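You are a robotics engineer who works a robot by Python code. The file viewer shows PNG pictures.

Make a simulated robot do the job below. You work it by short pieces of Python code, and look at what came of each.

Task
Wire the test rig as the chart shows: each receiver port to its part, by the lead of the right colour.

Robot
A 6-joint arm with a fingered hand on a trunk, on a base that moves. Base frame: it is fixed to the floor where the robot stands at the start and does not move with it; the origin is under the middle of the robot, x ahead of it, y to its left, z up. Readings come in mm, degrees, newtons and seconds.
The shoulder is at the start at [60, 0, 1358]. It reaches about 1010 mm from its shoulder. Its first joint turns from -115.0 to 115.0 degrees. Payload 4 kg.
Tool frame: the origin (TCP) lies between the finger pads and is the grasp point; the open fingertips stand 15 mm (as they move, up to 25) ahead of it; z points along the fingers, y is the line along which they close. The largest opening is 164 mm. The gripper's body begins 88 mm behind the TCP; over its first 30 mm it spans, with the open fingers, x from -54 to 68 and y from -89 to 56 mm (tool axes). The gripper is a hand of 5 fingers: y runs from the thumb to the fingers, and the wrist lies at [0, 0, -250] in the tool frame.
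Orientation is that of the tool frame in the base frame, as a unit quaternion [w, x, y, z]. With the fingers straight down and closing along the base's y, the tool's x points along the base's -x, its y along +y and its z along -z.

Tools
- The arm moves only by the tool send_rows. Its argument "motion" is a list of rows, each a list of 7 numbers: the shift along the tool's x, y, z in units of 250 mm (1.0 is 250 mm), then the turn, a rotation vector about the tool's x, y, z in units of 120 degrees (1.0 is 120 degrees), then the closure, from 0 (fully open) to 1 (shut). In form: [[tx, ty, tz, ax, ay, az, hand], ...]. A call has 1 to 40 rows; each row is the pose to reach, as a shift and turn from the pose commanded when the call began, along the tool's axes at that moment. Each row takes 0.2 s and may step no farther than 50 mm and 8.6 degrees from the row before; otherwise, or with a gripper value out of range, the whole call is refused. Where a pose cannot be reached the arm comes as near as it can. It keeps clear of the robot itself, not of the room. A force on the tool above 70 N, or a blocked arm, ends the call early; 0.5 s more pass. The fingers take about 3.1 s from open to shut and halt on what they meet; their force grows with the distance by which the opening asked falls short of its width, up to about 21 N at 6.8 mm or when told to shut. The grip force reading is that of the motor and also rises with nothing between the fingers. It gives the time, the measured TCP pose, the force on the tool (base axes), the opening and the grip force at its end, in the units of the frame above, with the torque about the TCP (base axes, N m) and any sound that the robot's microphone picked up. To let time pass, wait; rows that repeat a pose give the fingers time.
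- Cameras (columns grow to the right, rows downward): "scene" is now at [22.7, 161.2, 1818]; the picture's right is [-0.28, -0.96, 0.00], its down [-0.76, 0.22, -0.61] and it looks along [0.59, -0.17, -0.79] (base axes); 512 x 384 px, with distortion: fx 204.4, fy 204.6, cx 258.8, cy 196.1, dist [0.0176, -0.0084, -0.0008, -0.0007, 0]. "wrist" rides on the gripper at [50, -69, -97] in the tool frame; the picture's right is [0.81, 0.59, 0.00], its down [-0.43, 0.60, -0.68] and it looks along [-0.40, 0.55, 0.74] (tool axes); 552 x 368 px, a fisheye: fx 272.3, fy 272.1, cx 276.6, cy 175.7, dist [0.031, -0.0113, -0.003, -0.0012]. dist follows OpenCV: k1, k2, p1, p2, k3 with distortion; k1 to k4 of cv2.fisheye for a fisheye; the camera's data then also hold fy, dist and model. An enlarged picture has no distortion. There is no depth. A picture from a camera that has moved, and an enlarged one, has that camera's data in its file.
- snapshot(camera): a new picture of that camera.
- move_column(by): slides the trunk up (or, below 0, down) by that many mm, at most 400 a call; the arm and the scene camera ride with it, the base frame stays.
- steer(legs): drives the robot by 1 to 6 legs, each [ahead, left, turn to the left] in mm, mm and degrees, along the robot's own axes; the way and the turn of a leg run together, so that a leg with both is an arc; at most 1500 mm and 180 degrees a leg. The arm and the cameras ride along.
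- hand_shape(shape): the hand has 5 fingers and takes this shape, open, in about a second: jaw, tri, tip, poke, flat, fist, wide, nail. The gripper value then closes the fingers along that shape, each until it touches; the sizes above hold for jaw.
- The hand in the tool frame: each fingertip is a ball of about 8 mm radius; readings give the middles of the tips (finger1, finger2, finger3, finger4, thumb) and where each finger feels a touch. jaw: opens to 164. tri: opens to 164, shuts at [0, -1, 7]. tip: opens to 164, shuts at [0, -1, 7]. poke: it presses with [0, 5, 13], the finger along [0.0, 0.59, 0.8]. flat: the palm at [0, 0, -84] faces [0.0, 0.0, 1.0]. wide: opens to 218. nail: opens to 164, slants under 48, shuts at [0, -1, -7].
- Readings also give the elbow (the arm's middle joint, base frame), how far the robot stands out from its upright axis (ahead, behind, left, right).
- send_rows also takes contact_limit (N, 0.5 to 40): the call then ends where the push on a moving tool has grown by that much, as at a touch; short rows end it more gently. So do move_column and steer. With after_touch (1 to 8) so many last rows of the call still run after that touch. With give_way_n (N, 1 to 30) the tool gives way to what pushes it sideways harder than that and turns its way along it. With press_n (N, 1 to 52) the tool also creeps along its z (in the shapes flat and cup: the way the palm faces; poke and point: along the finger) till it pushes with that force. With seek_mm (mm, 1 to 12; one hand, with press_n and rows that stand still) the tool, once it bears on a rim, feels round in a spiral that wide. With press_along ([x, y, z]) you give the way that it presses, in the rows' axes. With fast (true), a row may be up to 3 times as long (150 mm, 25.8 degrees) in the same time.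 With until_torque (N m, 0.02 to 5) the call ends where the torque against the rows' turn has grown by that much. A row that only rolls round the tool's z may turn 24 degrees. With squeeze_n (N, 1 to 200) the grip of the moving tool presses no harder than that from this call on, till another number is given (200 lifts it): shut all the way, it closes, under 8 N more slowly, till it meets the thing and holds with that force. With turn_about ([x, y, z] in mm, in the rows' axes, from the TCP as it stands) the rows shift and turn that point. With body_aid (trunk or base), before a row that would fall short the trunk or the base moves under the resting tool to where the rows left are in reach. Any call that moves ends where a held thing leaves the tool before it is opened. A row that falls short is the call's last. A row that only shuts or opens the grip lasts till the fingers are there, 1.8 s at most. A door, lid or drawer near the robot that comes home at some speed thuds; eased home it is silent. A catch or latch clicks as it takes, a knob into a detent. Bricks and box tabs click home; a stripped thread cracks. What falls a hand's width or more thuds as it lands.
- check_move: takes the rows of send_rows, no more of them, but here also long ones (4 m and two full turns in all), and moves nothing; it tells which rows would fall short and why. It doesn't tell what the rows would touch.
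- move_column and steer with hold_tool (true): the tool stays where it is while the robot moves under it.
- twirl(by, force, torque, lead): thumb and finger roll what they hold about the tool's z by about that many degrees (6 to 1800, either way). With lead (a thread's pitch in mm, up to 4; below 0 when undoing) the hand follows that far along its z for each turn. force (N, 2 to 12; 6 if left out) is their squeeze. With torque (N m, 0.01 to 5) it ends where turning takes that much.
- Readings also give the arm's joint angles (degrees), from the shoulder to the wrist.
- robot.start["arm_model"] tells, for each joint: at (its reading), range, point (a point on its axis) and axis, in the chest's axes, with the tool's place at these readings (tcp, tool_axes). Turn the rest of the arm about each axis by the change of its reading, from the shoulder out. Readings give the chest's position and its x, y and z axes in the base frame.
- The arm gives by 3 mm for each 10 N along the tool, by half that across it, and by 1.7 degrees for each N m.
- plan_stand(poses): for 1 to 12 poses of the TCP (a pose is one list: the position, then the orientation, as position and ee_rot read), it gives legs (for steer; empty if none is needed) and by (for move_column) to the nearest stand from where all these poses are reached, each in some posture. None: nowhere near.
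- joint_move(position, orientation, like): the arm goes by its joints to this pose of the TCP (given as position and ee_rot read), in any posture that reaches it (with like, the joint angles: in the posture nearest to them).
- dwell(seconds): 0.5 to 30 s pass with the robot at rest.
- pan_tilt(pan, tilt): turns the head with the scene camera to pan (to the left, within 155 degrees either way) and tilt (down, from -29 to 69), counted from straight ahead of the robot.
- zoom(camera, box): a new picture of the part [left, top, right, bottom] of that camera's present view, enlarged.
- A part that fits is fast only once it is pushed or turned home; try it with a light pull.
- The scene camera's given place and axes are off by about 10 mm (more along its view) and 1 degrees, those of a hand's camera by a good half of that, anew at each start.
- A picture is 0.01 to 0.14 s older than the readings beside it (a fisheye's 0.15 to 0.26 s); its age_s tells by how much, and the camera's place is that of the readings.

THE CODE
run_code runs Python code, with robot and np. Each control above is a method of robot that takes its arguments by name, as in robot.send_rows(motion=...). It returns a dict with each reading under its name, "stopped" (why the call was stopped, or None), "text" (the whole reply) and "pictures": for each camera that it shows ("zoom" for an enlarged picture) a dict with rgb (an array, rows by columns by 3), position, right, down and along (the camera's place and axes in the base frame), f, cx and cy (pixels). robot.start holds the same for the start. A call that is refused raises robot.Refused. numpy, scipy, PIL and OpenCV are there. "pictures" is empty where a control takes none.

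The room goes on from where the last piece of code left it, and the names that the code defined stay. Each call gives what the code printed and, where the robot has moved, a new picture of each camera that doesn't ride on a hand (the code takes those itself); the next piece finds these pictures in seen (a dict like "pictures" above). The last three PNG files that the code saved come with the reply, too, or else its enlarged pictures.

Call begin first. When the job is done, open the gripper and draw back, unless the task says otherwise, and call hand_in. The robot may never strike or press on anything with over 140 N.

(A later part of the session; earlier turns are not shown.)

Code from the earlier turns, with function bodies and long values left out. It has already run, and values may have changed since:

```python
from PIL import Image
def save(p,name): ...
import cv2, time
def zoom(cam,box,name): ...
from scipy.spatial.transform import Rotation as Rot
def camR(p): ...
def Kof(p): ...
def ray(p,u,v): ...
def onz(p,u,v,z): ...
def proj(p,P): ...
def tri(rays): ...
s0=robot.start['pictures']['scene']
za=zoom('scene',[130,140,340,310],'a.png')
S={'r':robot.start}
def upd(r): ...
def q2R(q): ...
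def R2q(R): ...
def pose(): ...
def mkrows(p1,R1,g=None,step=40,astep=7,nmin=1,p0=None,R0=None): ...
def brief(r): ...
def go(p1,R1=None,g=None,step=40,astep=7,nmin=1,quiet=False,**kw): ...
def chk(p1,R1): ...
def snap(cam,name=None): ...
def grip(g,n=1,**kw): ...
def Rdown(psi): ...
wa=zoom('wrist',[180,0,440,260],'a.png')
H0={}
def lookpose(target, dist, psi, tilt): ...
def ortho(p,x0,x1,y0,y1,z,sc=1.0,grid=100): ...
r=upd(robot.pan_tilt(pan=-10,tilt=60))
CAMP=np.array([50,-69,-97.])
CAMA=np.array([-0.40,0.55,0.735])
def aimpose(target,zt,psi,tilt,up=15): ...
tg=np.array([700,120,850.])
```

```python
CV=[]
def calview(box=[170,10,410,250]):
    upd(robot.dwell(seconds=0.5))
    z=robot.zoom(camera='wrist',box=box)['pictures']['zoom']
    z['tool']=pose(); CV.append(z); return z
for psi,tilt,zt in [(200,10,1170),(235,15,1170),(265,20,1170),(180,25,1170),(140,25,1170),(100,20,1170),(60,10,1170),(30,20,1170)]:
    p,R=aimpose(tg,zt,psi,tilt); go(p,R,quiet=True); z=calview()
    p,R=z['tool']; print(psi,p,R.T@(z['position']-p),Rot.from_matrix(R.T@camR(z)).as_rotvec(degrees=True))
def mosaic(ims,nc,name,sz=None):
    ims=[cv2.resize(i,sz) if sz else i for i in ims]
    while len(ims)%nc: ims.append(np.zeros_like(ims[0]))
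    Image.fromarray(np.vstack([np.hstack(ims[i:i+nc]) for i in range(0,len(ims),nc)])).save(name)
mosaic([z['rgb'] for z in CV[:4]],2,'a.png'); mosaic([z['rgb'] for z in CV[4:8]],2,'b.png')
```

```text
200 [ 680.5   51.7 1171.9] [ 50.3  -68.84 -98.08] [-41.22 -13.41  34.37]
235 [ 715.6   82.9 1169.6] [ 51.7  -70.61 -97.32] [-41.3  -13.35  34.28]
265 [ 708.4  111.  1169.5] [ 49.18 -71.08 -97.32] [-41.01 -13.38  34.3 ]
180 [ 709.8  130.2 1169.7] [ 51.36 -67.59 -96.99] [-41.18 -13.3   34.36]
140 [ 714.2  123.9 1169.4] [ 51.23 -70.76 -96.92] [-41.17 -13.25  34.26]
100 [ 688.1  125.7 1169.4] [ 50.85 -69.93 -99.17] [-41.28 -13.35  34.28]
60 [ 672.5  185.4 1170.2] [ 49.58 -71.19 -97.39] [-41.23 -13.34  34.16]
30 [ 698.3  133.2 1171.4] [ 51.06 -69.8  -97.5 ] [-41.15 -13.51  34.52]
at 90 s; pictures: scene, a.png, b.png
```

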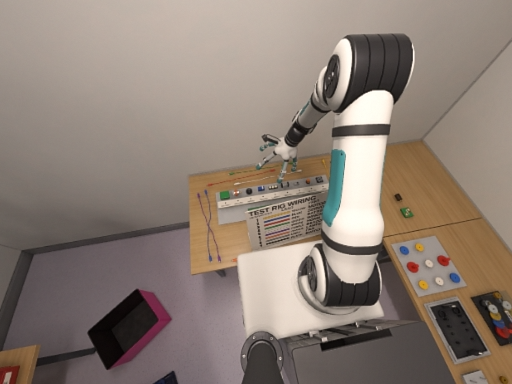

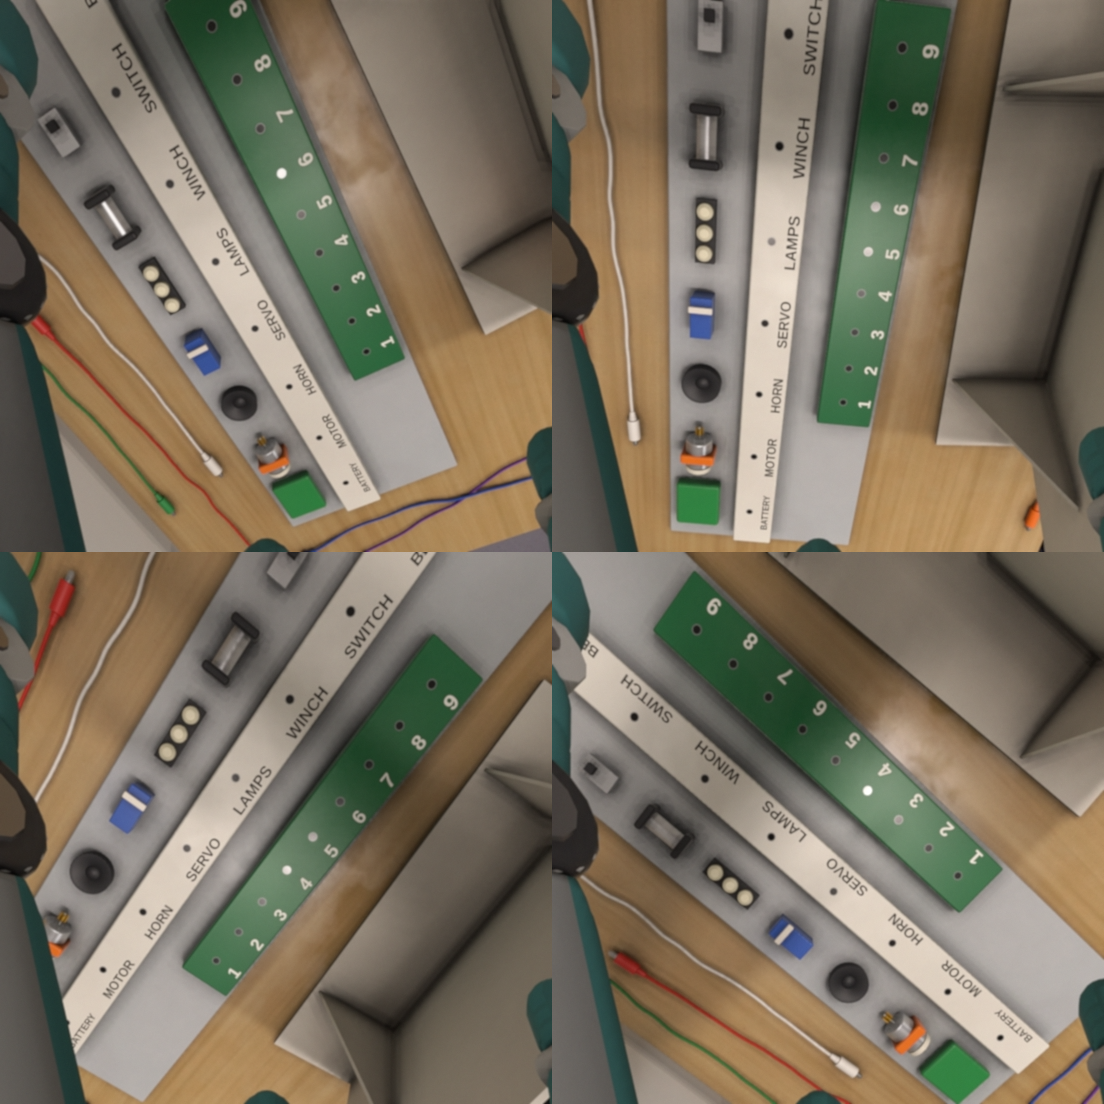

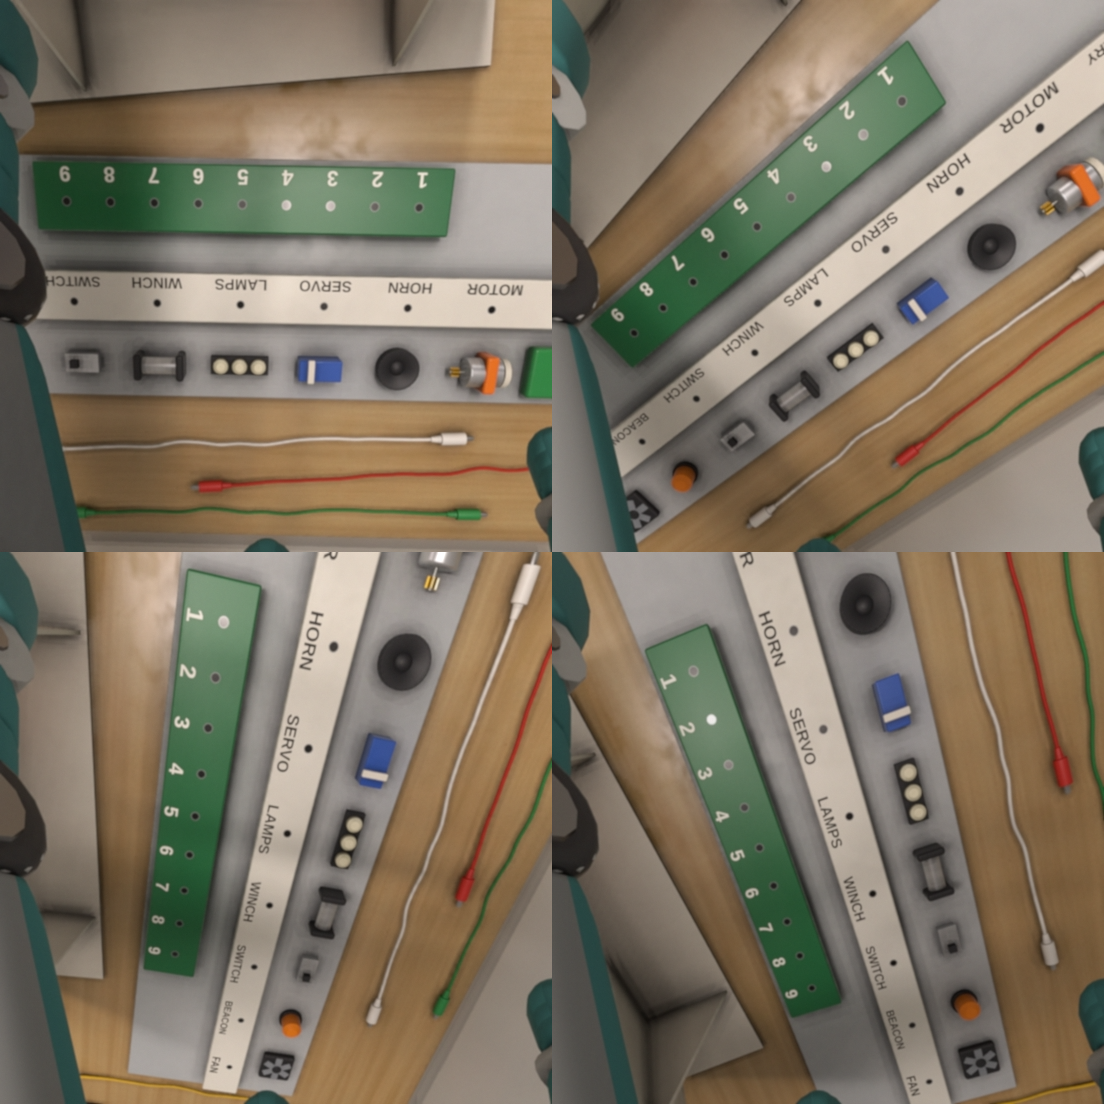

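```python
names=['1','2','3','4','5','6','7','8','9','BATTERY','MOTOR','HORN','SERVO','LAMPS','WINCH','SWITCH','BEACON','FAN']
clicks=[
{'9':(211,26),'8':(237,79),'7':(260,128),'6':(281,173),'5':(301,215),'4':(319,253),'3':(336,288),'2':(352,321),'1':(366,351),'SWITCH':(116,92),'WINCH':(170,184),'LAMPS':(216,261),'SERVO':(255,328),'HORN':(289,386),'MOTOR':(319,438),'BATTERY':(346,483)},
{'9':(902,47),'8':(893,105),'7':(884,158),'6':(876,207),'5':(868,252),'4':(861,293),'3':(855,332),'2':(849,368),'1':(843,402),'SWITCH':(789,34),'WINCH':(779,146),'LAMPS':(771,241),'SERVO':(765,323),'HORN':(759,394),'MOTOR':(754,456),'BATTERY':(749,511)},
{'9':(431,684),'8':(399,726),'7':(369,764),'6':(340,801),'5':(313,837),'4':(287,870),'3':(262,902),'2':(239,932),'1':(216,960),'SWITCH':(350,611),'WINCH':(290,699),'LAMPS':(235,778),'SERVO':(187,848),'HORN':(143,912),'MOTOR':(103,970)},
{'9':(697,630),'8':(733,664),'7':(768,697),'6':(803,729),'5':(836,761),'4':(868,791),'3':(899,820),'2':(929,848),'1':(958,876),'SWITCH':(634,717),'WINCH':(705,778),'LAMPS':(771,837),'SERVO':(833,891),'HORN':(892,943),'MOTOR':(948,992),'BATTERY':(1000,1038)},
{'9':(66,201),'8':(110,202),'7':(154,203),'6':(198,203),'5':(242,204),'4':(286,205),'3':(330,206),'2':(375,207),'1':(419,208),'SWITCH':(74,301),'WINCH':(157,303),'LAMPS':(240,305),'SERVO':(324,306),'HORN':(408,308),'MOTOR':(492,310)},
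{'9':(634,333),'8':(663,308),'7':(693,282),'6':(724,255),'5':(757,227),'4':(791,197),'3':(826,167),'2':(863,135),'1':(902,101),'BEACON':(642,441),'SWITCH':(696,399),'WINCH':(755,353),'LAMPS':(818,303),'SERVO':(886,249),'HORN':(960,191),'MOTOR':(1040,128)},
{'9':(175,954),'8':(180,923),'7':(184,890),'6':(190,855),'5':(195,816),'4':(201,774),'3':(208,728),'2':(215,678),'1':(223,622),'FAN':(229,1067),'BEACON':(241,1020),'SWITCH':(254,967),'WINCH':(269,905),'LAMPS':(287,833),'SERVO':(308,748),'HORN':(334,647)},
{'9':(812,988),'8':(800,956),'7':(787,922),'6':(774,886),'5':(760,848),'4':(744,807),'3':(729,765),'2':(711,719),'1':(693,671),'FAN':(929,1082),'BEACON':(912,1025),'SWITCH':(893,963),'WINCH':(873,893),'LAMPS':(849,816),'SERVO':(823,729),'HORN':(793,630)}]
def refine(im,u,v,r=8,it=2):
    for _ in range(it):
        ui,vi=int(round(u)),int(round(v))
        if ui-r<0 or vi-r<0 or ui+r>=im.shape[1] or vi+r>=im.shape[0]: return None
        w=im[vi-r:vi+r+1,ui-r:ui+r+1].astype(float)
        yy,xx=np.mgrid[-r:r+1,-r:r+1]; rr=np.hypot(xx,yy)
        bg=np.median(w[(rr>r-1.5)&(rr<=r+.5)],0)
        d=np.linalg.norm(w-bg,axis=2)*(rr<=r)
        mx=np.percentile(d,97); m=np.clip((d-0.35*mx)/(0.3*mx+1e-6),0,1)
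        u,v=ui+(m*xx).sum()/m.sum(),vi+(m*yy).sum()/m.sum()
    return u,v
OBS=[]
for i,c in enumerate(clicks):
    for k,(u,v) in c.items():
        uv=refine(CV[i]['rgb'],u%552,v%552)
        if uv: OBS.append((i,k,*uv))
from scipy.optimize import least_squares
def orthoR(M):
    U,_,Vt=np.linalg.svd(M); return U@Vt
def corr(p,he):
    R=orthoR(camR(p)); q=dict(p); R2=R@Rot.from_rotvec(np.radians(he[3:6])).as_matrix()
    q['position']=np.array(p['position'])+R@he[:3]; q['right'],q['down'],q['along']=R2.T; return q
H0['FAN']=np.array([800,-165,850.]);H0['BATTERY']=np.array([660,420,850.])
def BA(perview=None):
    n=len(CV)
    def res(x):
        he=x[:6]; P=x[6:60].reshape(18,3); 
        cams=[corr(c,he) for c in CV]
        if perview:
            pv=x[60:].reshape(n,6); cams=[corr(c,pv[i]) for i,c in enumerate(cams)]
        out=[proj(cams[i],P[names.index(k)])-(u,v) for i,k,u,v in OBS]
        out=np.concatenate(out)/0.3
        pri=[he[:3]/6,he[3:]/0.7]
        if perview: pri+=[(pv[:,:3]/perview[0]).ravel(),(pv[:,3:]/perview[1]).ravel()]
        return np.concatenate([out]+pri)
    x0=np.concatenate([np.zeros(6)]+[H0[k] for k in names]+([np.zeros(6*n)] if perview else []))
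    s=least_squares(res,x0,loss='soft_l1'); e=s.fun[:2*len(OBS)]*0.3
    print('rms px',e.std()); print('he',s.x[:6])
    C=np.linalg.inv(s.jac.T@s.jac); print('sd',np.sqrt(np.diag(C))[:9])
    if perview: print(s.x[60:].reshape(n,6))
    return s.x[:6],dict(zip(names,s.x[6:60].reshape(18,3)))
he,HP=BA()
he,HP=BA((1,0.1))
for k in names: print(k,HP[k])
```

```text
rms px 0.6214577406955442
he [  -7.1    33.43 -151.91    0.38   -1.51    2.03]
sd [ 1.46  5.39 23.57  0.12  0.28  0.69  3.68  7.34  1.51]
rms px 0.08870712821017096
he [-8.17 -2.9  -0.72  0.53 -0.54 -0.24]
sd [1.07 1.95 5.88 0.1  0.25 0.58 1.95 2.26 4.84]
[[-0.74 -0.07  0.27  0.02 -0.05 -0.05]
 [ 0.06  0.42  0.12 -0.01  0.01 -0.  ]
 [ 0.81  0.22  0.23 -0.04  0.07 -0.03]
 [-0.63 -0.14 -0.63 -0.   -0.02 -0.04]
 [ 0.04  0.21  0.26 -0.02 -0.01  0.08]
 [-0.04 -0.96  0.24  0.08 -0.02  0.04]
 [ 0.07 -0.05 -0.34 -0.01 -0.02  0.08]
 [ 0.24  0.05 -0.26  0.    0.03 -0.05]]
1 [618.48 242.29 827.88]
2 [626.89 205.62 827.49]
3 [635.47 168.91 827.7 ]
4 [643.98 132.26 827.66]
5 [652.49  95.53 827.6 ]
6 [661.04  58.94 828.42]
7 [669.5   22.08 828.05]
8 [678.09 -14.51 828.63]
9 [686.57 -51.17 828.71]
BATTERY [667.6  409.01 827.56]
MOTOR [684.65 335.38 827.61]
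HORN [701.67 261.6  828.12]
SERVO [718.66 188.14 828.25]
LAMPS [735.63 114.69 828.49]
WINCH [752.61  41.31 828.53]
SWITCH [769.55 -31.96 828.72]
BEACON [ 786.52 -105.28  828.78]
FAN [ 803.35 -178.22  829.25]
at 90 s; pictures: none, as the robot has not moved
```

```python
def addview():
    z=calview([160,0,420,260]); i=len(CV)-1; c=corr(z,he); im=z['rgb']; n=0
    vis=im.copy()
    for k in names:
        u,v=proj(c,HP[k]); d=(HP[k]-c['position'])@c['along']; rad=3.2*c['f']/d
        cv2.circle(vis,(int(u),int(v)),int(rad*2),(255,0,0),1)
    return vis
V=[]
for p,psi in [((720,60,960),150),((740,0,950),200),((740,100,960),240),((790,100,950),290),((740,200,960),90),((760,160,950),30)]:
    R=Rdown(psi); t=chk(p,R)
    if not t.startswith('every'): print(psi,t[:300]); continue
    if pose()[0][2]>1100: go([740,80,1150],R,quiet=True)
    go(p,R); V.append(addview())
mosaic(V,3,'a.png')
```

```text
t 95.0 pos [718.0, 64.0, 959.9] F [-0.1, -0.2, -0.1] gap 163.5 ff 0.1 J [7.2, 65.8, 0.0, 90.4, -0.3, 23.8, -54.8]  
t 98.0 pos [742.9, -1.8, 951.9] F [-0.5, -0.7, -0.2] gap 163.5 ff 0.0 J [14.3, 69.2, 0.0, 84.1, 0.8, 26.6, -112.7]  
t 100.3 pos [738.6, 97.8, 957.6] F [-0.3, 0.2, 0.2] gap 163.5 ff 0.0 J [3.8, 68.2, 0.0, 85.1, -0.5, 26.2, -141.3]  
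290 would fall short: row 4, 5 (row 4: joint 6 at its end (1 is at the shoulder); short by 7.0 mm and 6.0 degrees; another posture of the arm reaches the last pose; with body_aid the robot looks for a place from which the rows are in reach)
fingertips at the last pose, as now bent (base frame): [[847.0,
t 106.3 pos [740.1, 202.2, 960.5] F [-0.3, -0.1, 0.2] gap 163.5 ff 0.0 J [-5.9, 70.2, 0.0, 79.1, 0.7, 30.5, 17.2]  
t 109.0 pos [761.4, 158.5, 950.1] F [1.6, -0.1, -0.5] gap 163.5 ff 0.0 J [-1.5, 72.7, 0.0, 75.3, 0.3, 32.2, 73.3]
at 110 s; pictures: scene, a.png
```

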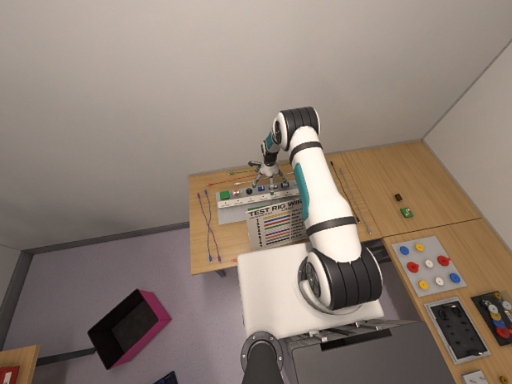

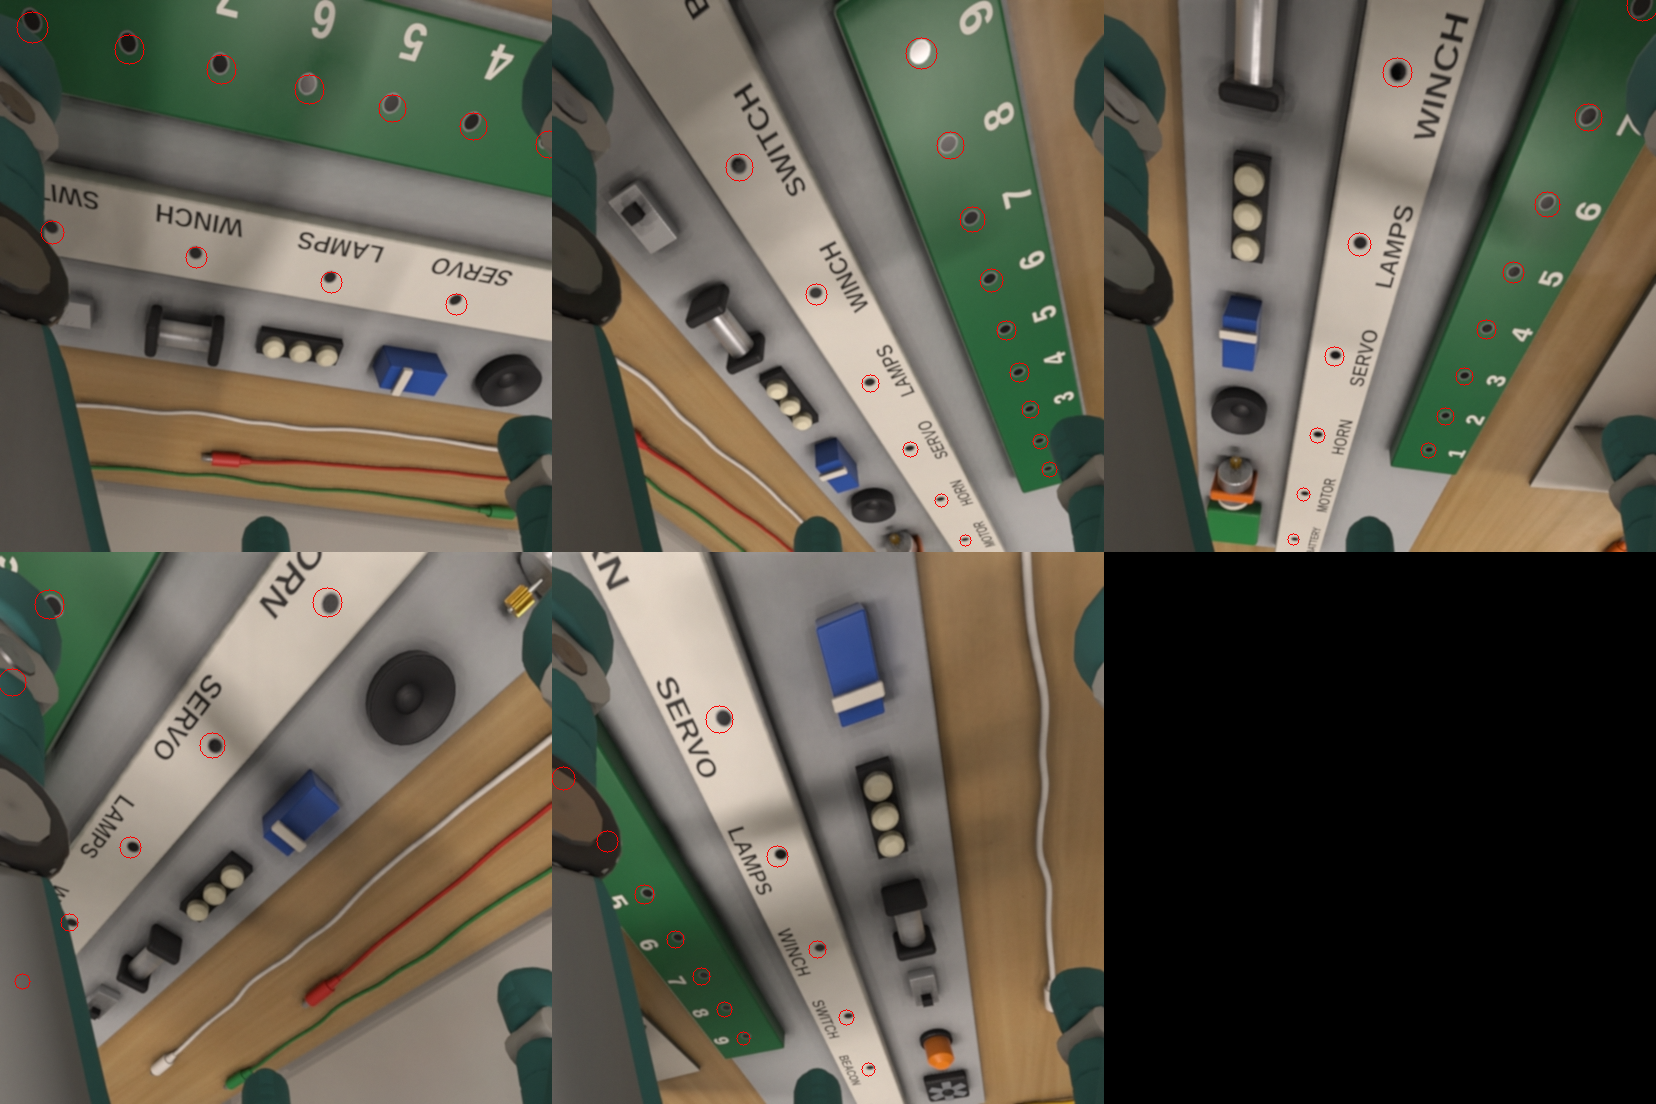

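```python
use={8:['8','7','6','5','4','WINCH','LAMPS','SERVO'],9:['9','8','7','6','5','4','3','2','SWITCH','WINCH','LAMPS','SERVO','HORN'],10:['7','6','5','4','3','2','1','WINCH','LAMPS','SERVO','HORN','MOTOR'],11:['HORN','SERVO','LAMPS'],12:['SERVO','LAMPS','WINCH','SWITCH','BEACON','6','7','8']}
for i,ks in use.items():
    c=corr(CV[i],he)
    for k in ks:
        u,v=proj(c,HP[k]); d=(HP[k]-c['position'])@c['along']; rad=3.2*c['f']/d
        uv=refine(CV[i]['rgb'],u,v,r=int(rad*1.5+3),it=4)
        if uv: OBS.append((i,k,*uv))
he,HP=BA((0.6,0.06))
for k in names: print(k,HP[k])
P=np.array([HP[k] for k in names]); print(np.linalg.norm(np.diff(P[:9],axis=0),axis=1),np.linalg.norm(np.diff(P[9:],axis=0),axis=1))
```

```text
rms px 0.10730000224075853
he [-8.46 -2.56 -1.78  0.58 -0.58 -0.04]
sd [0.56 1.03 1.28 0.06 0.11 0.19 0.58 0.54 1.57]
[[-0.82 -0.25 -0.03  0.03 -0.04 -0.02]
 [ 0.09  0.21 -0.12 -0.02  0.01  0.  ]
 [ 0.84  0.2   0.16 -0.04  0.07 -0.04]
 [-0.57  0.03 -0.48 -0.   -0.02 -0.04]
 [ 0.11  0.32  0.34 -0.03 -0.01  0.08]
 [ 0.03 -1.18  0.27  0.06 -0.02  0.04]
 [ 0.13 -0.21 -0.38  0.01 -0.02  0.08]
 [ 0.29  0.04 -0.13  0.    0.03 -0.05]
 [ 0.31  1.57  0.67 -0.03  0.02 -0.01]
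 [ 0.49 -0.64 -0.03  0.01  0.02 -0.  ]
 [-0.25  0.06 -0.29  0.02 -0.01  0.01]
 [-0.27 -0.28  0.2   0.01 -0.   -0.01]
 [-0.61  0.3  -0.09 -0.01 -0.01  0.  ]]
1 [618.39 243.4  825.82]
2 [626.77 206.43 825.66]
3 [635.24 169.47 825.71]
4 [643.69 132.51 825.75]
5 [652.12  95.53 825.6 ]
6 [660.52  58.59 825.66]
7 [668.94  21.51 825.74]
8 [677.44 -15.59 825.72]
9 [685.89 -52.41 826.22]
BATTERY [668.47 410.96 825.44]
MOTOR [685.34 336.94 825.35]
HORN [702.22 262.62 825.67]
SERVO [719.07 188.55 825.82]
LAMPS [735.91 114.5  825.94]
WINCH [752.75  40.52 825.94]
SWITCH [769.61 -33.43 825.96]
BEACON [ 786.41 -107.29  826.1 ]
FAN [ 803.25 -181.25  826.  ]
[37.9  37.93 37.91 37.93 37.89 38.03 38.05 37.79] [75.92 76.21 75.96 75.94 75.87 75.85 75.75 75.85]
at 110 s; pictures: none, as the robot has not moved
```

```python
def W(p): return corr(p,he)
C=[W(c) for c in CV]
def T2(*obs):
    P,e=tri([ray(C[i],u%552,v%552) for i,u,v in obs]); return P,np.round(e,1)
print('white L',T2((0,213,465),(1,634,429),(3,847,1067),(4,454,439),(5,1091,265),(6,526,585)))
print('white R',T2((5,761,517),(6,374,1012),(7,1049,952),(11,163,1063)))
print('red R',T2((2,62,598),(3,628,963),(4,210,487),(5,907,456),(6,465,888),(7,1063,773),(8,226,459),(11,318,993)))
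print('green L',T2((0,166,505),(4,469,514),(8,498,512)))
print('chart foot bl',T2((0,485,333),(1,937,443),(2,276,1041),(3,1080,816),(4,490,66)))
print('chart foot br',T2((6,103,978),(7,764,1047)))
print('recv corner',T2((0,354,379),(1,818,422),(2,183,966),(3,958,911),(4,447,236),(5,945,102),(6,261,587),(7,709,625)))
print('plate fl',T2((0,456,465),(1,850,543),(2,142,1100)))
# close look at the white left plug
go([780,300,960],Rdown(60))
go([800,330,900],Rdown(100))
upd(robot.dwell(seconds=0.5))
w=W(snap('wrist','a.png')); print(proj(w,[815,340,807]))
```

```text
white L (array([816.16, 354.9 , 812.05]), array([1.9, 1.2, 1.1, 1.5, 2.8, 0.7]))
white R (array([933.45, -47.71, 806.72]), array([2. , 0.9, 1.7, 0.2]))
red R (array([930.8 , 129.71, 807.63]), array([0.8, 2.7, 0.6, 2.6, 0.8, 1.7, 2.1, 1. ]))
green L (array([895.95, 406.5 , 804.19]), array([1.5, 0.8, 2.3]))
chart foot bl (array([494.09, 269.99, 801.19]), array([1.3, 0.9, 2.4, 1.3, 0.5]))
chart foot br (array([ 625.  , -130.51,  806.07]), array([0.1, 0.1]))
recv corner (array([635.09, 274.03, 825.01]), array([1. , 0.8, 1.4, 0.5, 1.7, 0.6, 0.4, 1.2]))
plate fl (array([535.02, 436.95, 805.46]), array([1.9, 3.1, 2.8]))
t 111.0 pos [780.6, 302.9, 959.4] F [-0.6, 0.1, 0.1] gap 163.5 ff 0.1 J [-13.3, 80.0, 0.0, 56.8, -0.2, 43.1, 55.6]  
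t 112.5 pos [799.6, 327.5, 900.7] F [0.1, -0.5, -0.8] gap 163.5 ff 0.0 J [-14.4, 97.7, 0.0, 30.3, 0.0, 51.7, 16.4]  
[314.16 103.68]
at 113 s; pictures: scene, a.png
```

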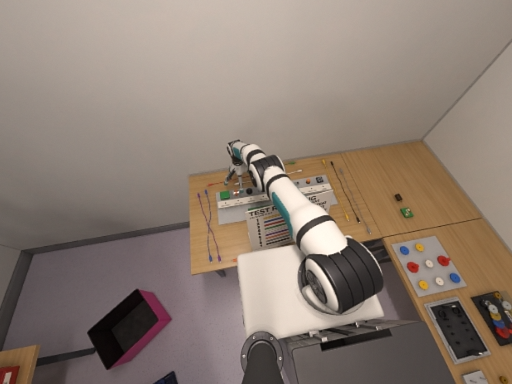

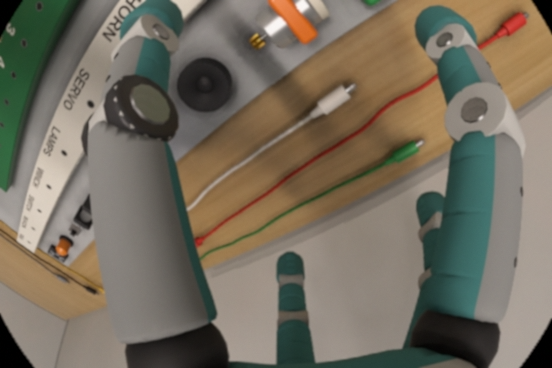

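```python
zp=W(zoom('wrist',[285,55,377,147],'a.png'))
Image.fromarray(ortho(zp,785,855,305,385,807,9,10)).save('b.png')
zq=W(zoom('wrist',[200,100,440,340],'c.png'))
```

```text
at 113 s; pictures: a.png, b.png, c.png
```

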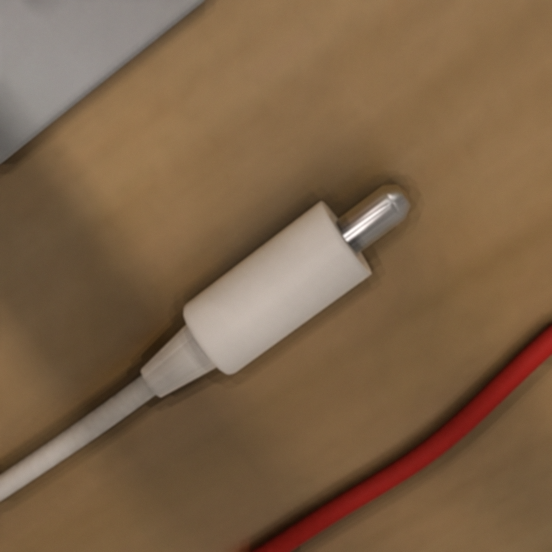

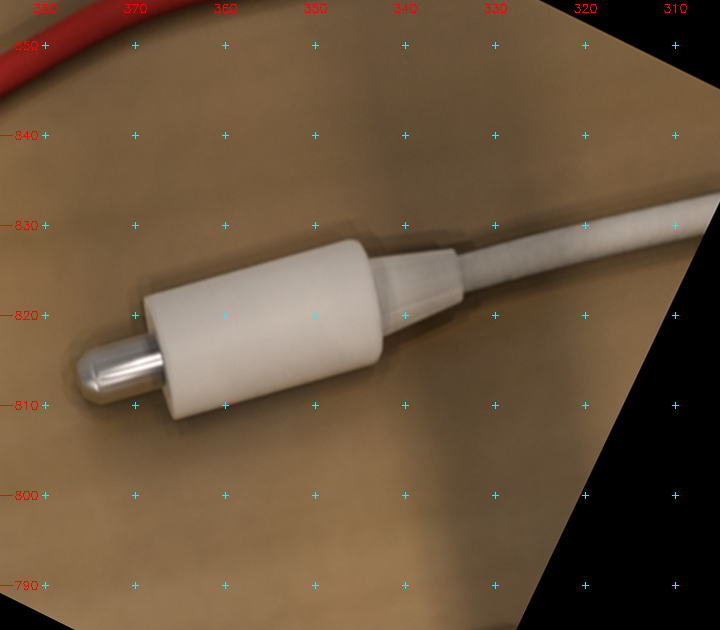

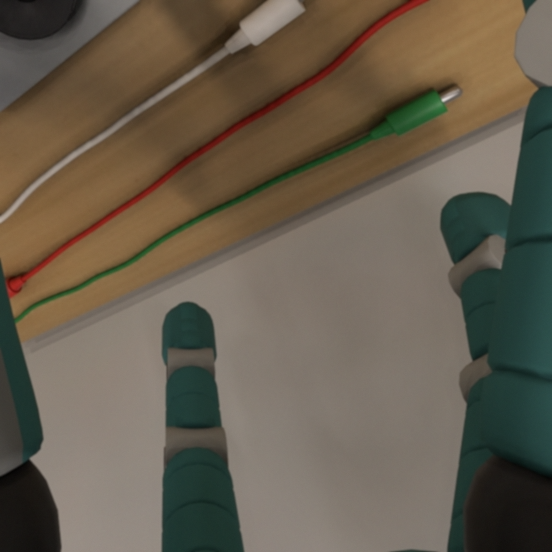

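```python
go([760,250,1000],Rdown(100)); go([650,250,1230],Rdown(100))
s=snap('scene')
print('wall',onz(s,32,254,0),onz(s,188,232,0))
print('table back',onz(zq,40,345,800),onz(zq,520,112,800))
cam=np.array(s['position']); print(cam)
def frame(z,xh):
    z=np.array(z,float);z/=np.linalg.norm(z); x=np.array(xh,float);x-=z*(x@z);x/=np.linalg.norm(x); return np.array([x,np.cross(z,x),z]).T
p=np.array([480,480,1400.]); d=p-cam; d/=np.linalg.norm(d)
zt=np.array([-0.3,0.9,0.]); zt-=d*(zt@d)
for sgn in (1,-1):
    R=frame(zt,sgn*d); print(sgn,R[:,2],chk(p,R)[:300])
```

```text
t 114.3 pos [760.6, 254.6, 1000.0] F [1.5, 0.2, 0.4] gap 163.5 ff 0.0 J [-9.9, 69.2, 0.0, 72.9, 0.3, 37.8, 11.8]  
t 116.2 pos [647.9, 243.7, 1229.3] F [0.7, 0.0, -0.4] gap 163.5 ff 0.0 J [-13.6, 29.6, 0.0, 106.4, 0.2, 43.9, 15.6]  
wall [ 512.75 2268.76    0.  ] [772.3  891.02   0.  ]
table back [1015.23   95.51  800.  ] [925.64 450.08 800.  ]
[ 100.8  179.6 1906.4]
1 [-0.46  0.87  0.18] would fall short: row 4, 5, 6, 7, 8, 9, 10, 11, 12 (row 4: joint 5 at its end (1 is at the shoulder); short by 13.0 mm and 6.0 degrees; no clear posture reaches the last pose from here; it does with the base 0.0 mm ahead and -200.0 to the left and the trunk moved by -150.0; it does with the tool tur
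-1 [-0.46  0.87  0.18] would fall short: row 9, 10 (row 9: joint 5 at its end (1 is at the shoulder); short by 24.0 mm and 10.0 degrees; no clear posture reaches the last pose from here; it does with the base 0.0 mm ahead and -200.0 to the left and the trunk moved by -150.0; it does with the tool turned by [-21.0, -7.0, -
at 116 s; pictures: scene
```

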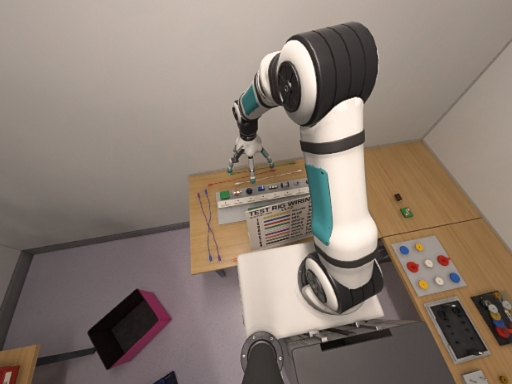

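```python
AM=robot.start['arm_model']
L1,L2=355.3,405.5
LIM=np.array([[-112,112],[-18,155],[2,147],[-164,164],[-81,81],[-172,172]],float)
def Rz(a): return Rot.from_euler('z',a,degrees=True).as_matrix()
def Ry(a): return Rot.from_euler('y',a,degrees=True).as_matrix()
def Rx(a): return Rot.from_euler('x',a,degrees=True).as_matrix()
def chest():
    r=S['r']; return np.array(r['chest position'],float), r['robot x, y, heading'][2]
def ik(p,R,ch=None):
    C_,h=ch or chest(); Sh=C_+Rz(h)@np.array([58.6,0.4,0.4]); Wc=np.array(p)-250*R[:,2]
    d=Wc-Sh; az=np.degrees(np.arctan2(d[1],d[0])); rho=np.hypot(d[0],d[1]); D=np.linalg.norm(d)
    c=(D*D-L1*L1-L2*L2)/(2*L1*L2)
    if abs(c)>1: return None
    el=np.arccos(c); j2=np.arctan2(rho,d[2])-np.arctan2(L2*np.sin(el),L1+L2*np.cos(el))
    E=Sh+Rz(az)@np.array([L1*np.sin(j2),0,L1*np.cos(j2)])
    Rf=Rz(az)@Ry(np.degrees(j2+el)); M=Rf.T@R
    j6=np.degrees(np.arccos(np.clip(M[2,2],-1,1))); j5=np.degrees(np.arctan2(M[1,2],M[0,2]))
    N=(Rz(j5)@Ry(j6)).T@M; j7=np.degrees(np.arctan2(N[1,0],N[0,0]))+90
    j7=(j7+180)%360-180
    q=np.array([h-az,np.degrees(j2),np.degrees(el),j5,j6,j7])
    return dict(q=q,Sh=Sh,E=E,W=Wc,margin=float(np.min(np.minimum(q-LIM[:,0],LIM[:,1]-q))))
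print(ik(*pose()),S['r']['joint angles'],S['r']['elbow'])
# chart: leaning plate
print('top R',tri([ray(W(wa),311,321),ray(za,373,93)]))
print('front R',onz(W(wa),350,78,802),'front L',onz(W(wa),514,345,802))
go([560,330,1230],Rdown(250))
upd(robot.dwell(seconds=0.5)); c1=W(snap('wrist','a.png'))
go([620,-230,1230],Rdown(200))
upd(robot.dwell(seconds=0.5)); c2=W(snap('wrist','b.png'))
go([560,-100,1230],Rdown(200))
upd(robot.dwell(seconds=0.5)); c3=W(snap('wrist','c.png'))
```

```text
{'q': array([ -13.38,   36.12,   94.61,    0.06,   49.17, -164.62]), 'Sh': array([ 181.11,   20.97, 1456.9 ]), 'E': array([ 370.2 ,  111.1 , 1743.89]), 'W': array([ 647.58,  243.32, 1479.3 ]), 'margin': 7.377936607343145} [-13.6, 29.6, 0.0, 106.4, 0.2, 43.9, 15.6] [373.1, 108.4, 1746.8]
top R (array([ 609.98, -145.12, 1100.2 ]), [5.676498109933446, 5.6764981099336405])
front R [ 512.91 -165.91  802.  ] front L [383.92 234.27 802.  ]
t 121.0 pos [561.0, 333.1, 1232.0] F [-0.3, 0.3, -0.7] gap 163.5 ff 0.1 J [-27.4, 26.3, 0.0, 111.4, 0.0, 42.6, -120.6]  
t 125.7 pos [619.7, -228.6, 1230.7] F [0.7, -0.2, -0.3] gap 163.5 ff 0.1 J [41.5, 27.6, 0.0, 109.4, 0.0, 42.9, -139.7]  
t 128.0 pos [561.2, -104.1, 1228.5] F [-0.6, -1.0, 0.5] gap 163.5 ff 0.1 J [30.1, 15.7, 0.0, 128.9, 0.5, 35.5, -128.2]
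at 129 s; pictures: scene, a.png, b.png, c.png
```

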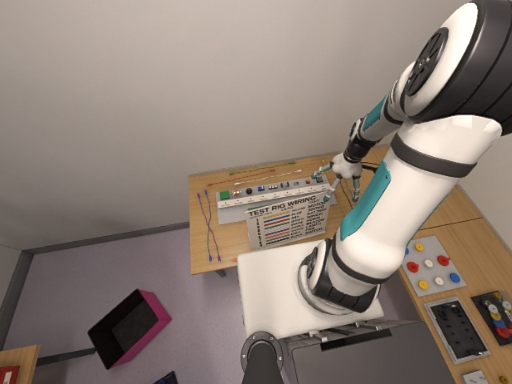

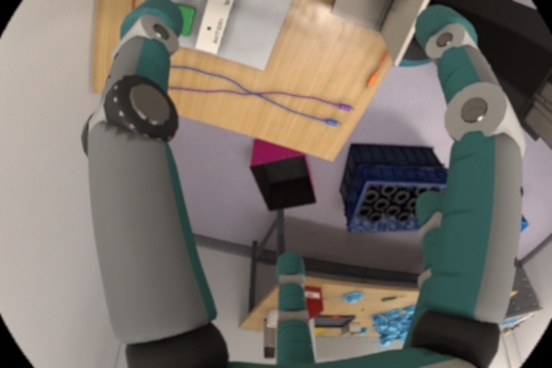

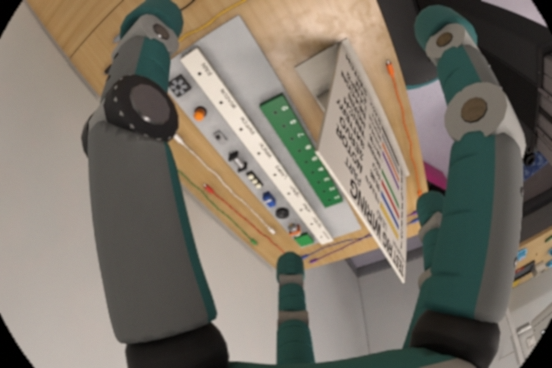

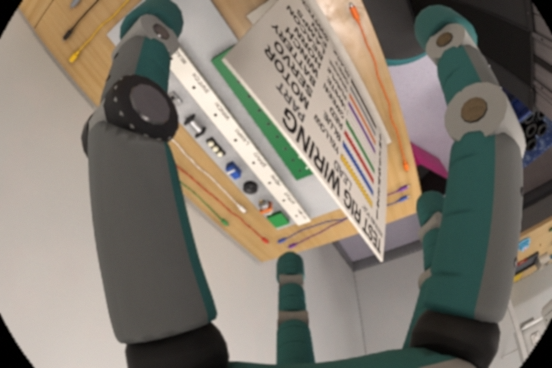

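```python
def ik(p,R,ch=None):
    C_,h=ch or chest(); Sh=C_+Rz(h)@np.array([58.6,0.4,0.4]); Wc=np.array(p)-250*R[:,2]
    d=Wc-Sh; az=np.degrees(np.arctan2(d[1],d[0])); rho=np.hypot(d[0],d[1]); D=np.linalg.norm(d)
    c=(D*D-L1*L1-L2*L2)/(2*L1*L2)
    if abs(c)>1: return None
    el=np.arccos(c); j2=np.arctan2(rho,d[2])-np.arctan2(L2*np.sin(el),L1+L2*np.cos(el))
    E=Sh+Rz(az)@np.array([L1*np.sin(j2),0,L1*np.cos(j2)])
    J2=np.degrees(j2)-6.3; F=np.degrees(j2+el)+5.5
    Rf=Rz(az)@Ry(F); M=Rf.T@R
    j6=np.degrees(np.arccos(np.clip(M[2,2],-1,1))); j5=np.degrees(np.arctan2(M[1,2],M[0,2]))
    N=(Rz(j5)@Ry(j6)).T@M; j7=np.degrees(np.arctan2(N[1,0],N[0,0]))-90
    j7=(j7+180)%360-180
    q=np.array([h-az,J2,F-J2,j5,j6,j7])
    return dict(q=q,Sh=Sh,E=E,W=Wc,Fa=Wc-400*Rf[:,2],margin=float(np.min(np.minimum(q-LIM[:,0],LIM[:,1]-q))))
print(ik(*pose())['q'],S['r']['joint angles'])
ctR=tri([ray(c2,317,150),ray(c3,224,54),ray(W(wa),311,321)]); ctL=tri([ray(c2,404,281),ray(c3,383,261),ray(c1,396,65)])
print(ctR,ctL)
print(tri([ray(c2,342,41),ray(W(wa),350,78)]),tri([ray(c2,409,174),ray(c3,390,141),ray(W(wa),514,345)]))
print('table corner',onz(c1,331,161,800),'back-left',onz(c1,93,92,800))
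```

```text
[  30.22   16.04  128.51    0.44   35.46 -128.4 ] [30.1, 15.7, 0.0, 128.9, 0.4, 35.5, -128.1]
(array([ 612.46, -137.71, 1094.77]), [0.3383510396049462, 2.125073625700684, 2.1624018607099016]) (array([ 483.17,  265.39, 1091.32]), [0.8402304130844396, 1.4606490294967083, 0.8366804085099022])
(array([ 539.56, -197.6 ,  928.53]), [2.267112428062754, 2.2671124280628443]) (array([388.36, 223.05, 812.6 ]), [0.7837713623389885, 0.36770210929978014, 0.41703822435524357])
table corner [268.99 545.8  800.  ] back-left [867.54 680.76 800.  ]
at 129 s; pictures: none, as the robot has not moved
```

```python
U=np.array([0.975,0.222,0]);Vv=np.array([-0.222,0.975,0])
CH_TR=np.array([612.5,-137.7,1094]);CH_TL=np.array([483.2,265.4,1094]);CH_BR=np.array([513,-166,800.]);CH_BL=np.array([384,236,800.])
chn=np.array([0.952,0.306,0])
_pts=[CH_BR+(CH_BL-CH_BR)*a+(CH_TR-CH_BR)*b for a in np.linspace(0,1,42) for b in np.linspace(0,1,32)]
_pts+=[CH_BR+(CH_BL-CH_BR)*a+chn*120*b+[0,0,5] for a in np.linspace(0,1,42) for b in np.linspace(0,1,13)]
for a in (0.12,0.88):
    b0=CH_BR+(CH_BL-CH_BR)*a
    _pts+=[b0+(CH_TR-CH_BR)*0.6*s_+(chn*112)*(1-s_)*t_ for s_ in np.linspace(0,1,20) for t_ in np.linspace(0,1,10)]
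from scipy.spatial import cKDTree
CHT=cKDTree(np.array(_pts))
AZ=np.radians([-18,54,126,198,270])
def handspheres(r=22):
    L=[]
    for a in AZ:
        e=np.array([np.cos(a),np.sin(a),0])
        for rr,zz,ra in [(r,7,8),(r+12,-12,9),(r+26,-32,10),(r+36,-50,11),(55,-75,12),(45,-98,13)]: L.append([*(e*rr+[0,0,zz]),ra])
    L+=[[0,0,-110,52],[0,0,-150,42],[0,0,-200,42],[0,0,-250,48],[50,-69,-105,24]]
    return np.array(L)
def clear(p,R,ch=None,r=22):
    k=ik(p,R,ch)
    if k is None: return None
    hs=handspheres(r); P=hs[:,:3]@R.T+p; ra=hs[:,3]
    t=np.linspace(0,1,12)[:,None]
    PA=np.vstack([k['W']+(k['Fa']-k['W'])*t,k['E']+(k['Sh']-k['E'])*t]); rA=np.r_[np.linspace(48,60,12),np.full(12,75)]
    P=np.vstack([P,PA]); ra=np.r_[ra,rA]
    return dict(q=k['q'].round(0),m=round(k['margin'],1),chart=round(float((CHT.query(P)[0]-ra).min()),0),wall=round(float((1012-P@U-ra).min()),0),table=round(float((P[:,2]-ra-800).min()),1))
print(clear(*pose()))
best=[]
for x in range(450,800,50):
  for y in range(100,600,50):
    for z in range(1250,1700,50):
      p=np.array([x,y,z],float); d=p-cam; D=np.linalg.norm(d); d/=D
      e1=np.cross([0,0,1],d);e1/=np.linalg.norm(e1);e2=np.cross(d,e1)
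      for a in range(-30,31,15):
        zt=e1*np.cos(np.radians(a))+e2*np.sin(np.radians(a))
        for sg in (1,-1):
            R=frame(zt,sg*d); k=ik(p,R)
            if k and k['margin']>3: best.append((D,x,y,z,a,sg,k['q'].round()))
best.sort(key=lambda b:b[0]); print(best[:5])
```

```text
{'q': array([  30.,   16.,  129.,    0.,   35., -128.]), 'm': 18.5, 'chart': 121.0, 'wall': 420.0, 'table': 413.4}
[]
at 129 s; pictures: none, as the robot has not moved
```

```python
Rv=frame([0.0,0.45,-0.9],[1,0,0])
print(clear(np.array([700,380,1290.]),Rv))
go([650,200,1250],Rdown(120),g=0.8)
go([700,380,1290],Rv)
grip(0.8,2); print(S['r']['fingertips'],S['r']['finger_gap'])
s=snap('scene'); p,R=pose(); uv=proj(s,p-60*R[:,2]); print(uv)
zh=zoom('scene',[int(uv[0]-43),int(uv[1]-32),int(uv[0]+43),int(uv[1]+32)],'a.png')
def planeview(c,p,R,e1,e2,r1,r2,sc=5):
    a=np.arange(r1[0],r1[1],1/sc); b=np.arange(r2[0],r2[1],1/sc); A,B=np.meshgrid(a,b)
    P=p+(A.ravel()[:,None]*np.array(e1)+B.ravel()[:,None]*np.array(e2))@R.T
    uv=proj(c,P).reshape(*A.shape,2).astype(np.float32); im=np.ascontiguousarray(cv2.remap(c['rgb'],uv[...,0],uv[...,1],cv2.INTER_CUBIC))
    for x in range(int(np.ceil(r1[0]/20)*20),r1[1],20):
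        for y in range(int(np.ceil(r2[0]/20)*20),r2[1],20): cv2.drawMarker(im,(int((x-r1[0])*sc),int((y-r2[0])*sc)),(255,0,0) if x==0 or y==0 else (255,255,0),cv2.MARKER_CROSS,6,1)
    return im
Image.fromarray(planeview(zh,p,R,[0,1,0],[0,0,1],(-100,100),(-140,40),4)).save('b.png')
```

```text
{'q': array([-13.,  34.,  93.,  34.,  46.,  93.]), 'm': 34.9, 'chart': 278.0, 'wall': 169.0, 'table': 467.8}
t 131.5 pos [651.2, 204.9, 1246.9] F [0.5, 0.0, 0.6] gap 34.5 ff 0.1 J [-9.5, 26.1, 0.0, 108.9, -0.2, 44.9, -8.1]  
t 136.1 pos [701.2, 377.6, 1293.2] F [-0.7, 0.6, 0.3] gap 31.9 ff 0.0 J [-13.3, 33.6, 0.0, 93.4, 34.0, 46.5, 92.8]  
[[22.5, -8.1, 5.6], [13.0, 18.9, 7.4], [-13.6, 19.4, 6.6], [-23.0, -7.2, 6.8], [-0.6, -24.9, 6.9]] 31.9
[219.69 132.28]
at 137 s; pictures: scene, a.png, b.png
```

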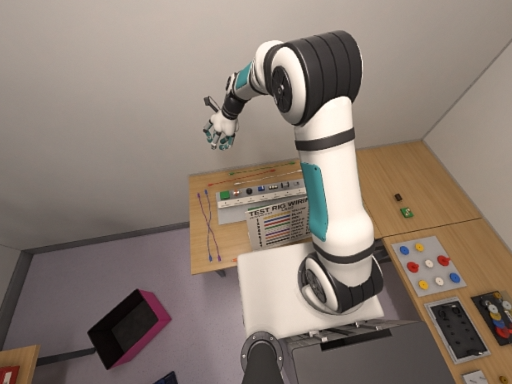

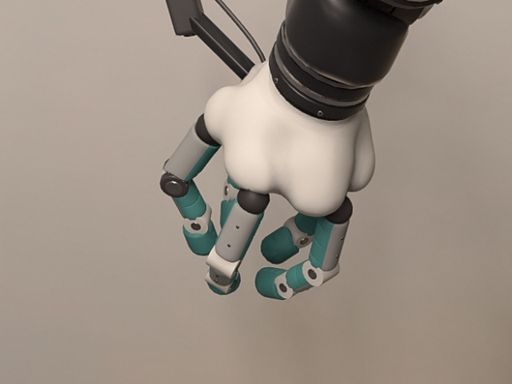

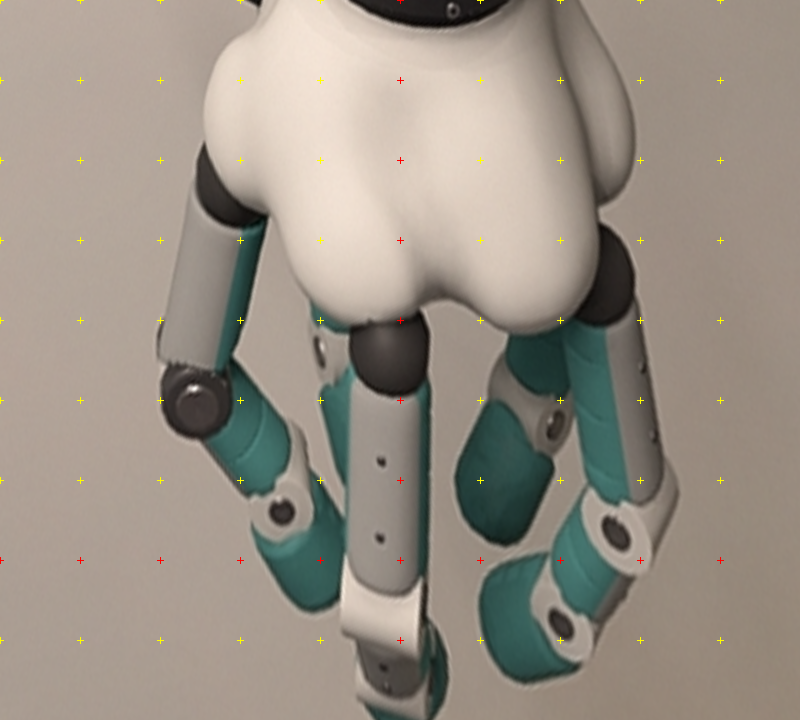

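```python
def handspheres(r=22):
    L=[]
    for a in AZ:
        e=np.array([np.cos(a),np.sin(a),0])
        for rr,zz,ra in [(r,7,8),(r+10,-15,9),(r+20,-28,9),(r+31,-42,11),(52,-68,11),(45,-93,13)]: L.append([*(e*rr+[0,0,zz]),ra])
    L+=[[0,0,-110,54],[0,0,-150,42],[0,0,-200,42],[0,0,-250,48],[50,-69,-105,24]]
    return np.array(L)
def Rtilt(az,th):
    d=np.array([np.cos(np.radians(az)),np.sin(np.radians(az)),0]); t=np.radians(th)
    z=d*np.sin(t)-np.array([0,0,1])*np.cos(t); y=-d*np.cos(t)-np.array([0,0,1])*np.sin(t)
    return np.array([np.cross(y,z),y,z]).T
PINCH=np.array([0,20.6,7.])
def tcp_for(P,R,q=PINCH): return np.array(P,float)-R@q
C0,h0=chest()
for sz in (1300,1230,1160):
    ch=(np.array([C0[0],C0[1],sz]),h0); print('--',sz)
    for n,P,az,th in [('whiteL',[819,352,808],105,45),('whiteR',[933,-48,808],-75,45),('HORN',[702,263,842],105,0),('BATT',[668,411,842],105,0),('FAN',[803,-181,842],-75,0),('p9',[686,-52,842],-75,0),('p9',[686,-52,842],192,0),('p1',[618,243,842],105,0),('p5',[652,96,842],-75,0),('redL',[800,540,808],105,45),('greenL',[896,406,808],105,45)]:
        R=Rtilt(az,th); print(n,az,clear(tcp_for(P,R),R,ch))
mt=np.array([c['tool'][1].T@(c['position']-c['tool'][0]) for c in CV]); print(mt.mean(0),mt.std(0))
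MR=Rot.from_matrix([c['tool'][1].T@orthoR(camR(c)) for c in CV]).mean().as_matrix(); print(np.round(MR,4).tolist())
```

```text
-- 1300
whiteL 105 {'q': array([ -2., 105.,  15.,  49.,  70.,  67.]), 'm': 11.2, 'chart': 10.0, 'wall': 61.0, 'table': 2.0}
whiteR -75 None
HORN 105 {'q': array([-15.,  63.,  85.,   0.,  31., 102.]), 'm': 49.6, 'chart': 130.0, 'wall': 199.0, 'table': 34.0}
BATT 105 {'q': array([-28.,  70.,  71.,   0.,  39., 116.]), 'm': 41.6, 'chart': 140.0, 'wall': 199.0, 'table': 34.0}
FAN -75 {'q': array([  32.,   75.,   60.,    0.,   45., -125.]), 'm': 36.0, 'chart': 97.0, 'wall': 206.0, 'table': 34.0}
p9 -75 {'q': array([  22.,   58.,   98.,    0.,   23., -115.]), 'm': 48.6, 'chart': 42.0, 'wall': 292.0, 'table': 34.0}
p9 192 {'q': array([ 21.,  56., 104.,   0.,  20., -21.]), 'm': 43.1, 'chart': 27.0, 'wall': 321.0, 'table': 34.0}
p1 105 {'q': array([-17.,  56., 103.,   0.,  20., 104.]), 'm': 43.9, 'chart': 68.0, 'wall': 285.0, 'table': 34.0}
p5 -75 {'q': array([  5.,  55., 106.,   0.,  19., -98.]), 'm': 40.9, 'chart': 55.0, 'wall': 292.0, 'table': 34.0}
redL 105 None
greenL 105 None
-- 1230
whiteL 105 {'q': array([-2., 86., 41., 51., 65., 61.]), 'm': 15.6, 'chart': 48.0, 'wall': 61.0, 'table': 2.0}
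whiteR -75 {'q': array([  5.,  90.,  33., -52.,  62., -70.]), 'm': 18.5, 'chart': 23.0, 'wall': 52.0, 'table': 2.0}
HORN 105 {'q': array([-15.,  54.,  90.,   0.,  36., 102.]), 'm': 45.3, 'chart': 122.0, 'wall': 199.0, 'table': 34.0}
BATT 105 {'q': array([-28.,  61.,  76.,   0.,  43., 116.]), 'm': 38.0, 'chart': 130.0, 'wall': 199.0, 'table': 34.0}
FAN -75 {'q': array([  32.,   66.,   66.,    0.,   48., -125.]), 'm': 33.0, 'chart': 89.0, 'wall': 206.0, 'table': 34.0}
p9 -75 {'q': array([  22.,   48.,  103.,    0.,   28., -115.]), 'm': 44.0, 'chart': 39.0, 'wall': 292.0, 'table': 34.0}
p9 192 {'q': array([ 21.,  46., 109.,   0.,  25., -21.]), 'm': 38.4, 'chart': 23.0, 'wall': 321.0, 'table': 34.0}
p1 105 {'q': array([-17.,  46., 108.,   0.,  26., 104.]), 'm': 39.2, 'chart': 64.0, 'wall': 285.0, 'table': 34.0}
p5 -75 {'q': array([  5.,  45., 111.,   0.,  24., -98.]), 'm': 36.2, 'chart': 52.0, 'wall': 292.0, 'table': 34.0}
redL 105 None
greenL 105 None
-- 1160
whiteL 105 {'q': array([-2., 75., 51., 51., 66., 62.]), 'm': 15.1, 'chart': 43.0, 'wall': 61.0, 'table': 2.0}
whiteR -75 {'q': array([  5.,  79.,  45., -52.,  62., -70.]), 'm': 18.7, 'chart': 24.0, 'wall': 52.0, 'table': 2.0}
HORN 105 {'q': array([-15.,  46.,  93.,   0.,  41., 102.]), 'm': 39.8, 'chart': 109.0, 'wall': 199.0, 'table': 34.0}
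BATT 105 {'q': array([-28.,  53.,  79.,   0.,  48., 116.]), 'm': 33.2, 'chart': 115.0, 'wall': 199.0, 'table': 34.0}
FAN -75 {'q': array([  32.,   58.,   70.,    0.,   52., -125.]), 'm': 28.6, 'chart': 78.0, 'wall': 206.0, 'table': 34.0}
p9 -75 {'q': array([  22.,   39.,  106.,    0.,   35., -115.]), 'm': 41.3, 'chart': 35.0, 'wall': 292.0, 'table': 34.0}
p9 192 {'q': array([ 21.,  37., 111.,   0.,  32., -21.]), 'm': 35.7, 'chart': 20.0, 'wall': 321.0, 'table': 34.0}
p1 105 {'q': array([-17.,  37., 110.,   0.,  32., 104.]), 'm': 36.5, 'chart': 57.0, 'wall': 285.0, 'table': 34.0}
p5 -75 {'q': array([  5.,  36., 114.,   0.,  31., -98.]), 'm': 33.5, 'chart': 48.0, 'wall': 292.0, 'table': 34.0}
redL 105 None
greenL 105 None
[ 50.74 -69.77 -97.55] [0.87 1.18 0.68]
[[0.8089, -0.4326, -0.3982], [0.5879, 0.5951, 0.5479], [-0.0001, -0.6773, 0.7357]]
at 137 s; pictures: none, as the robot has not moved
```

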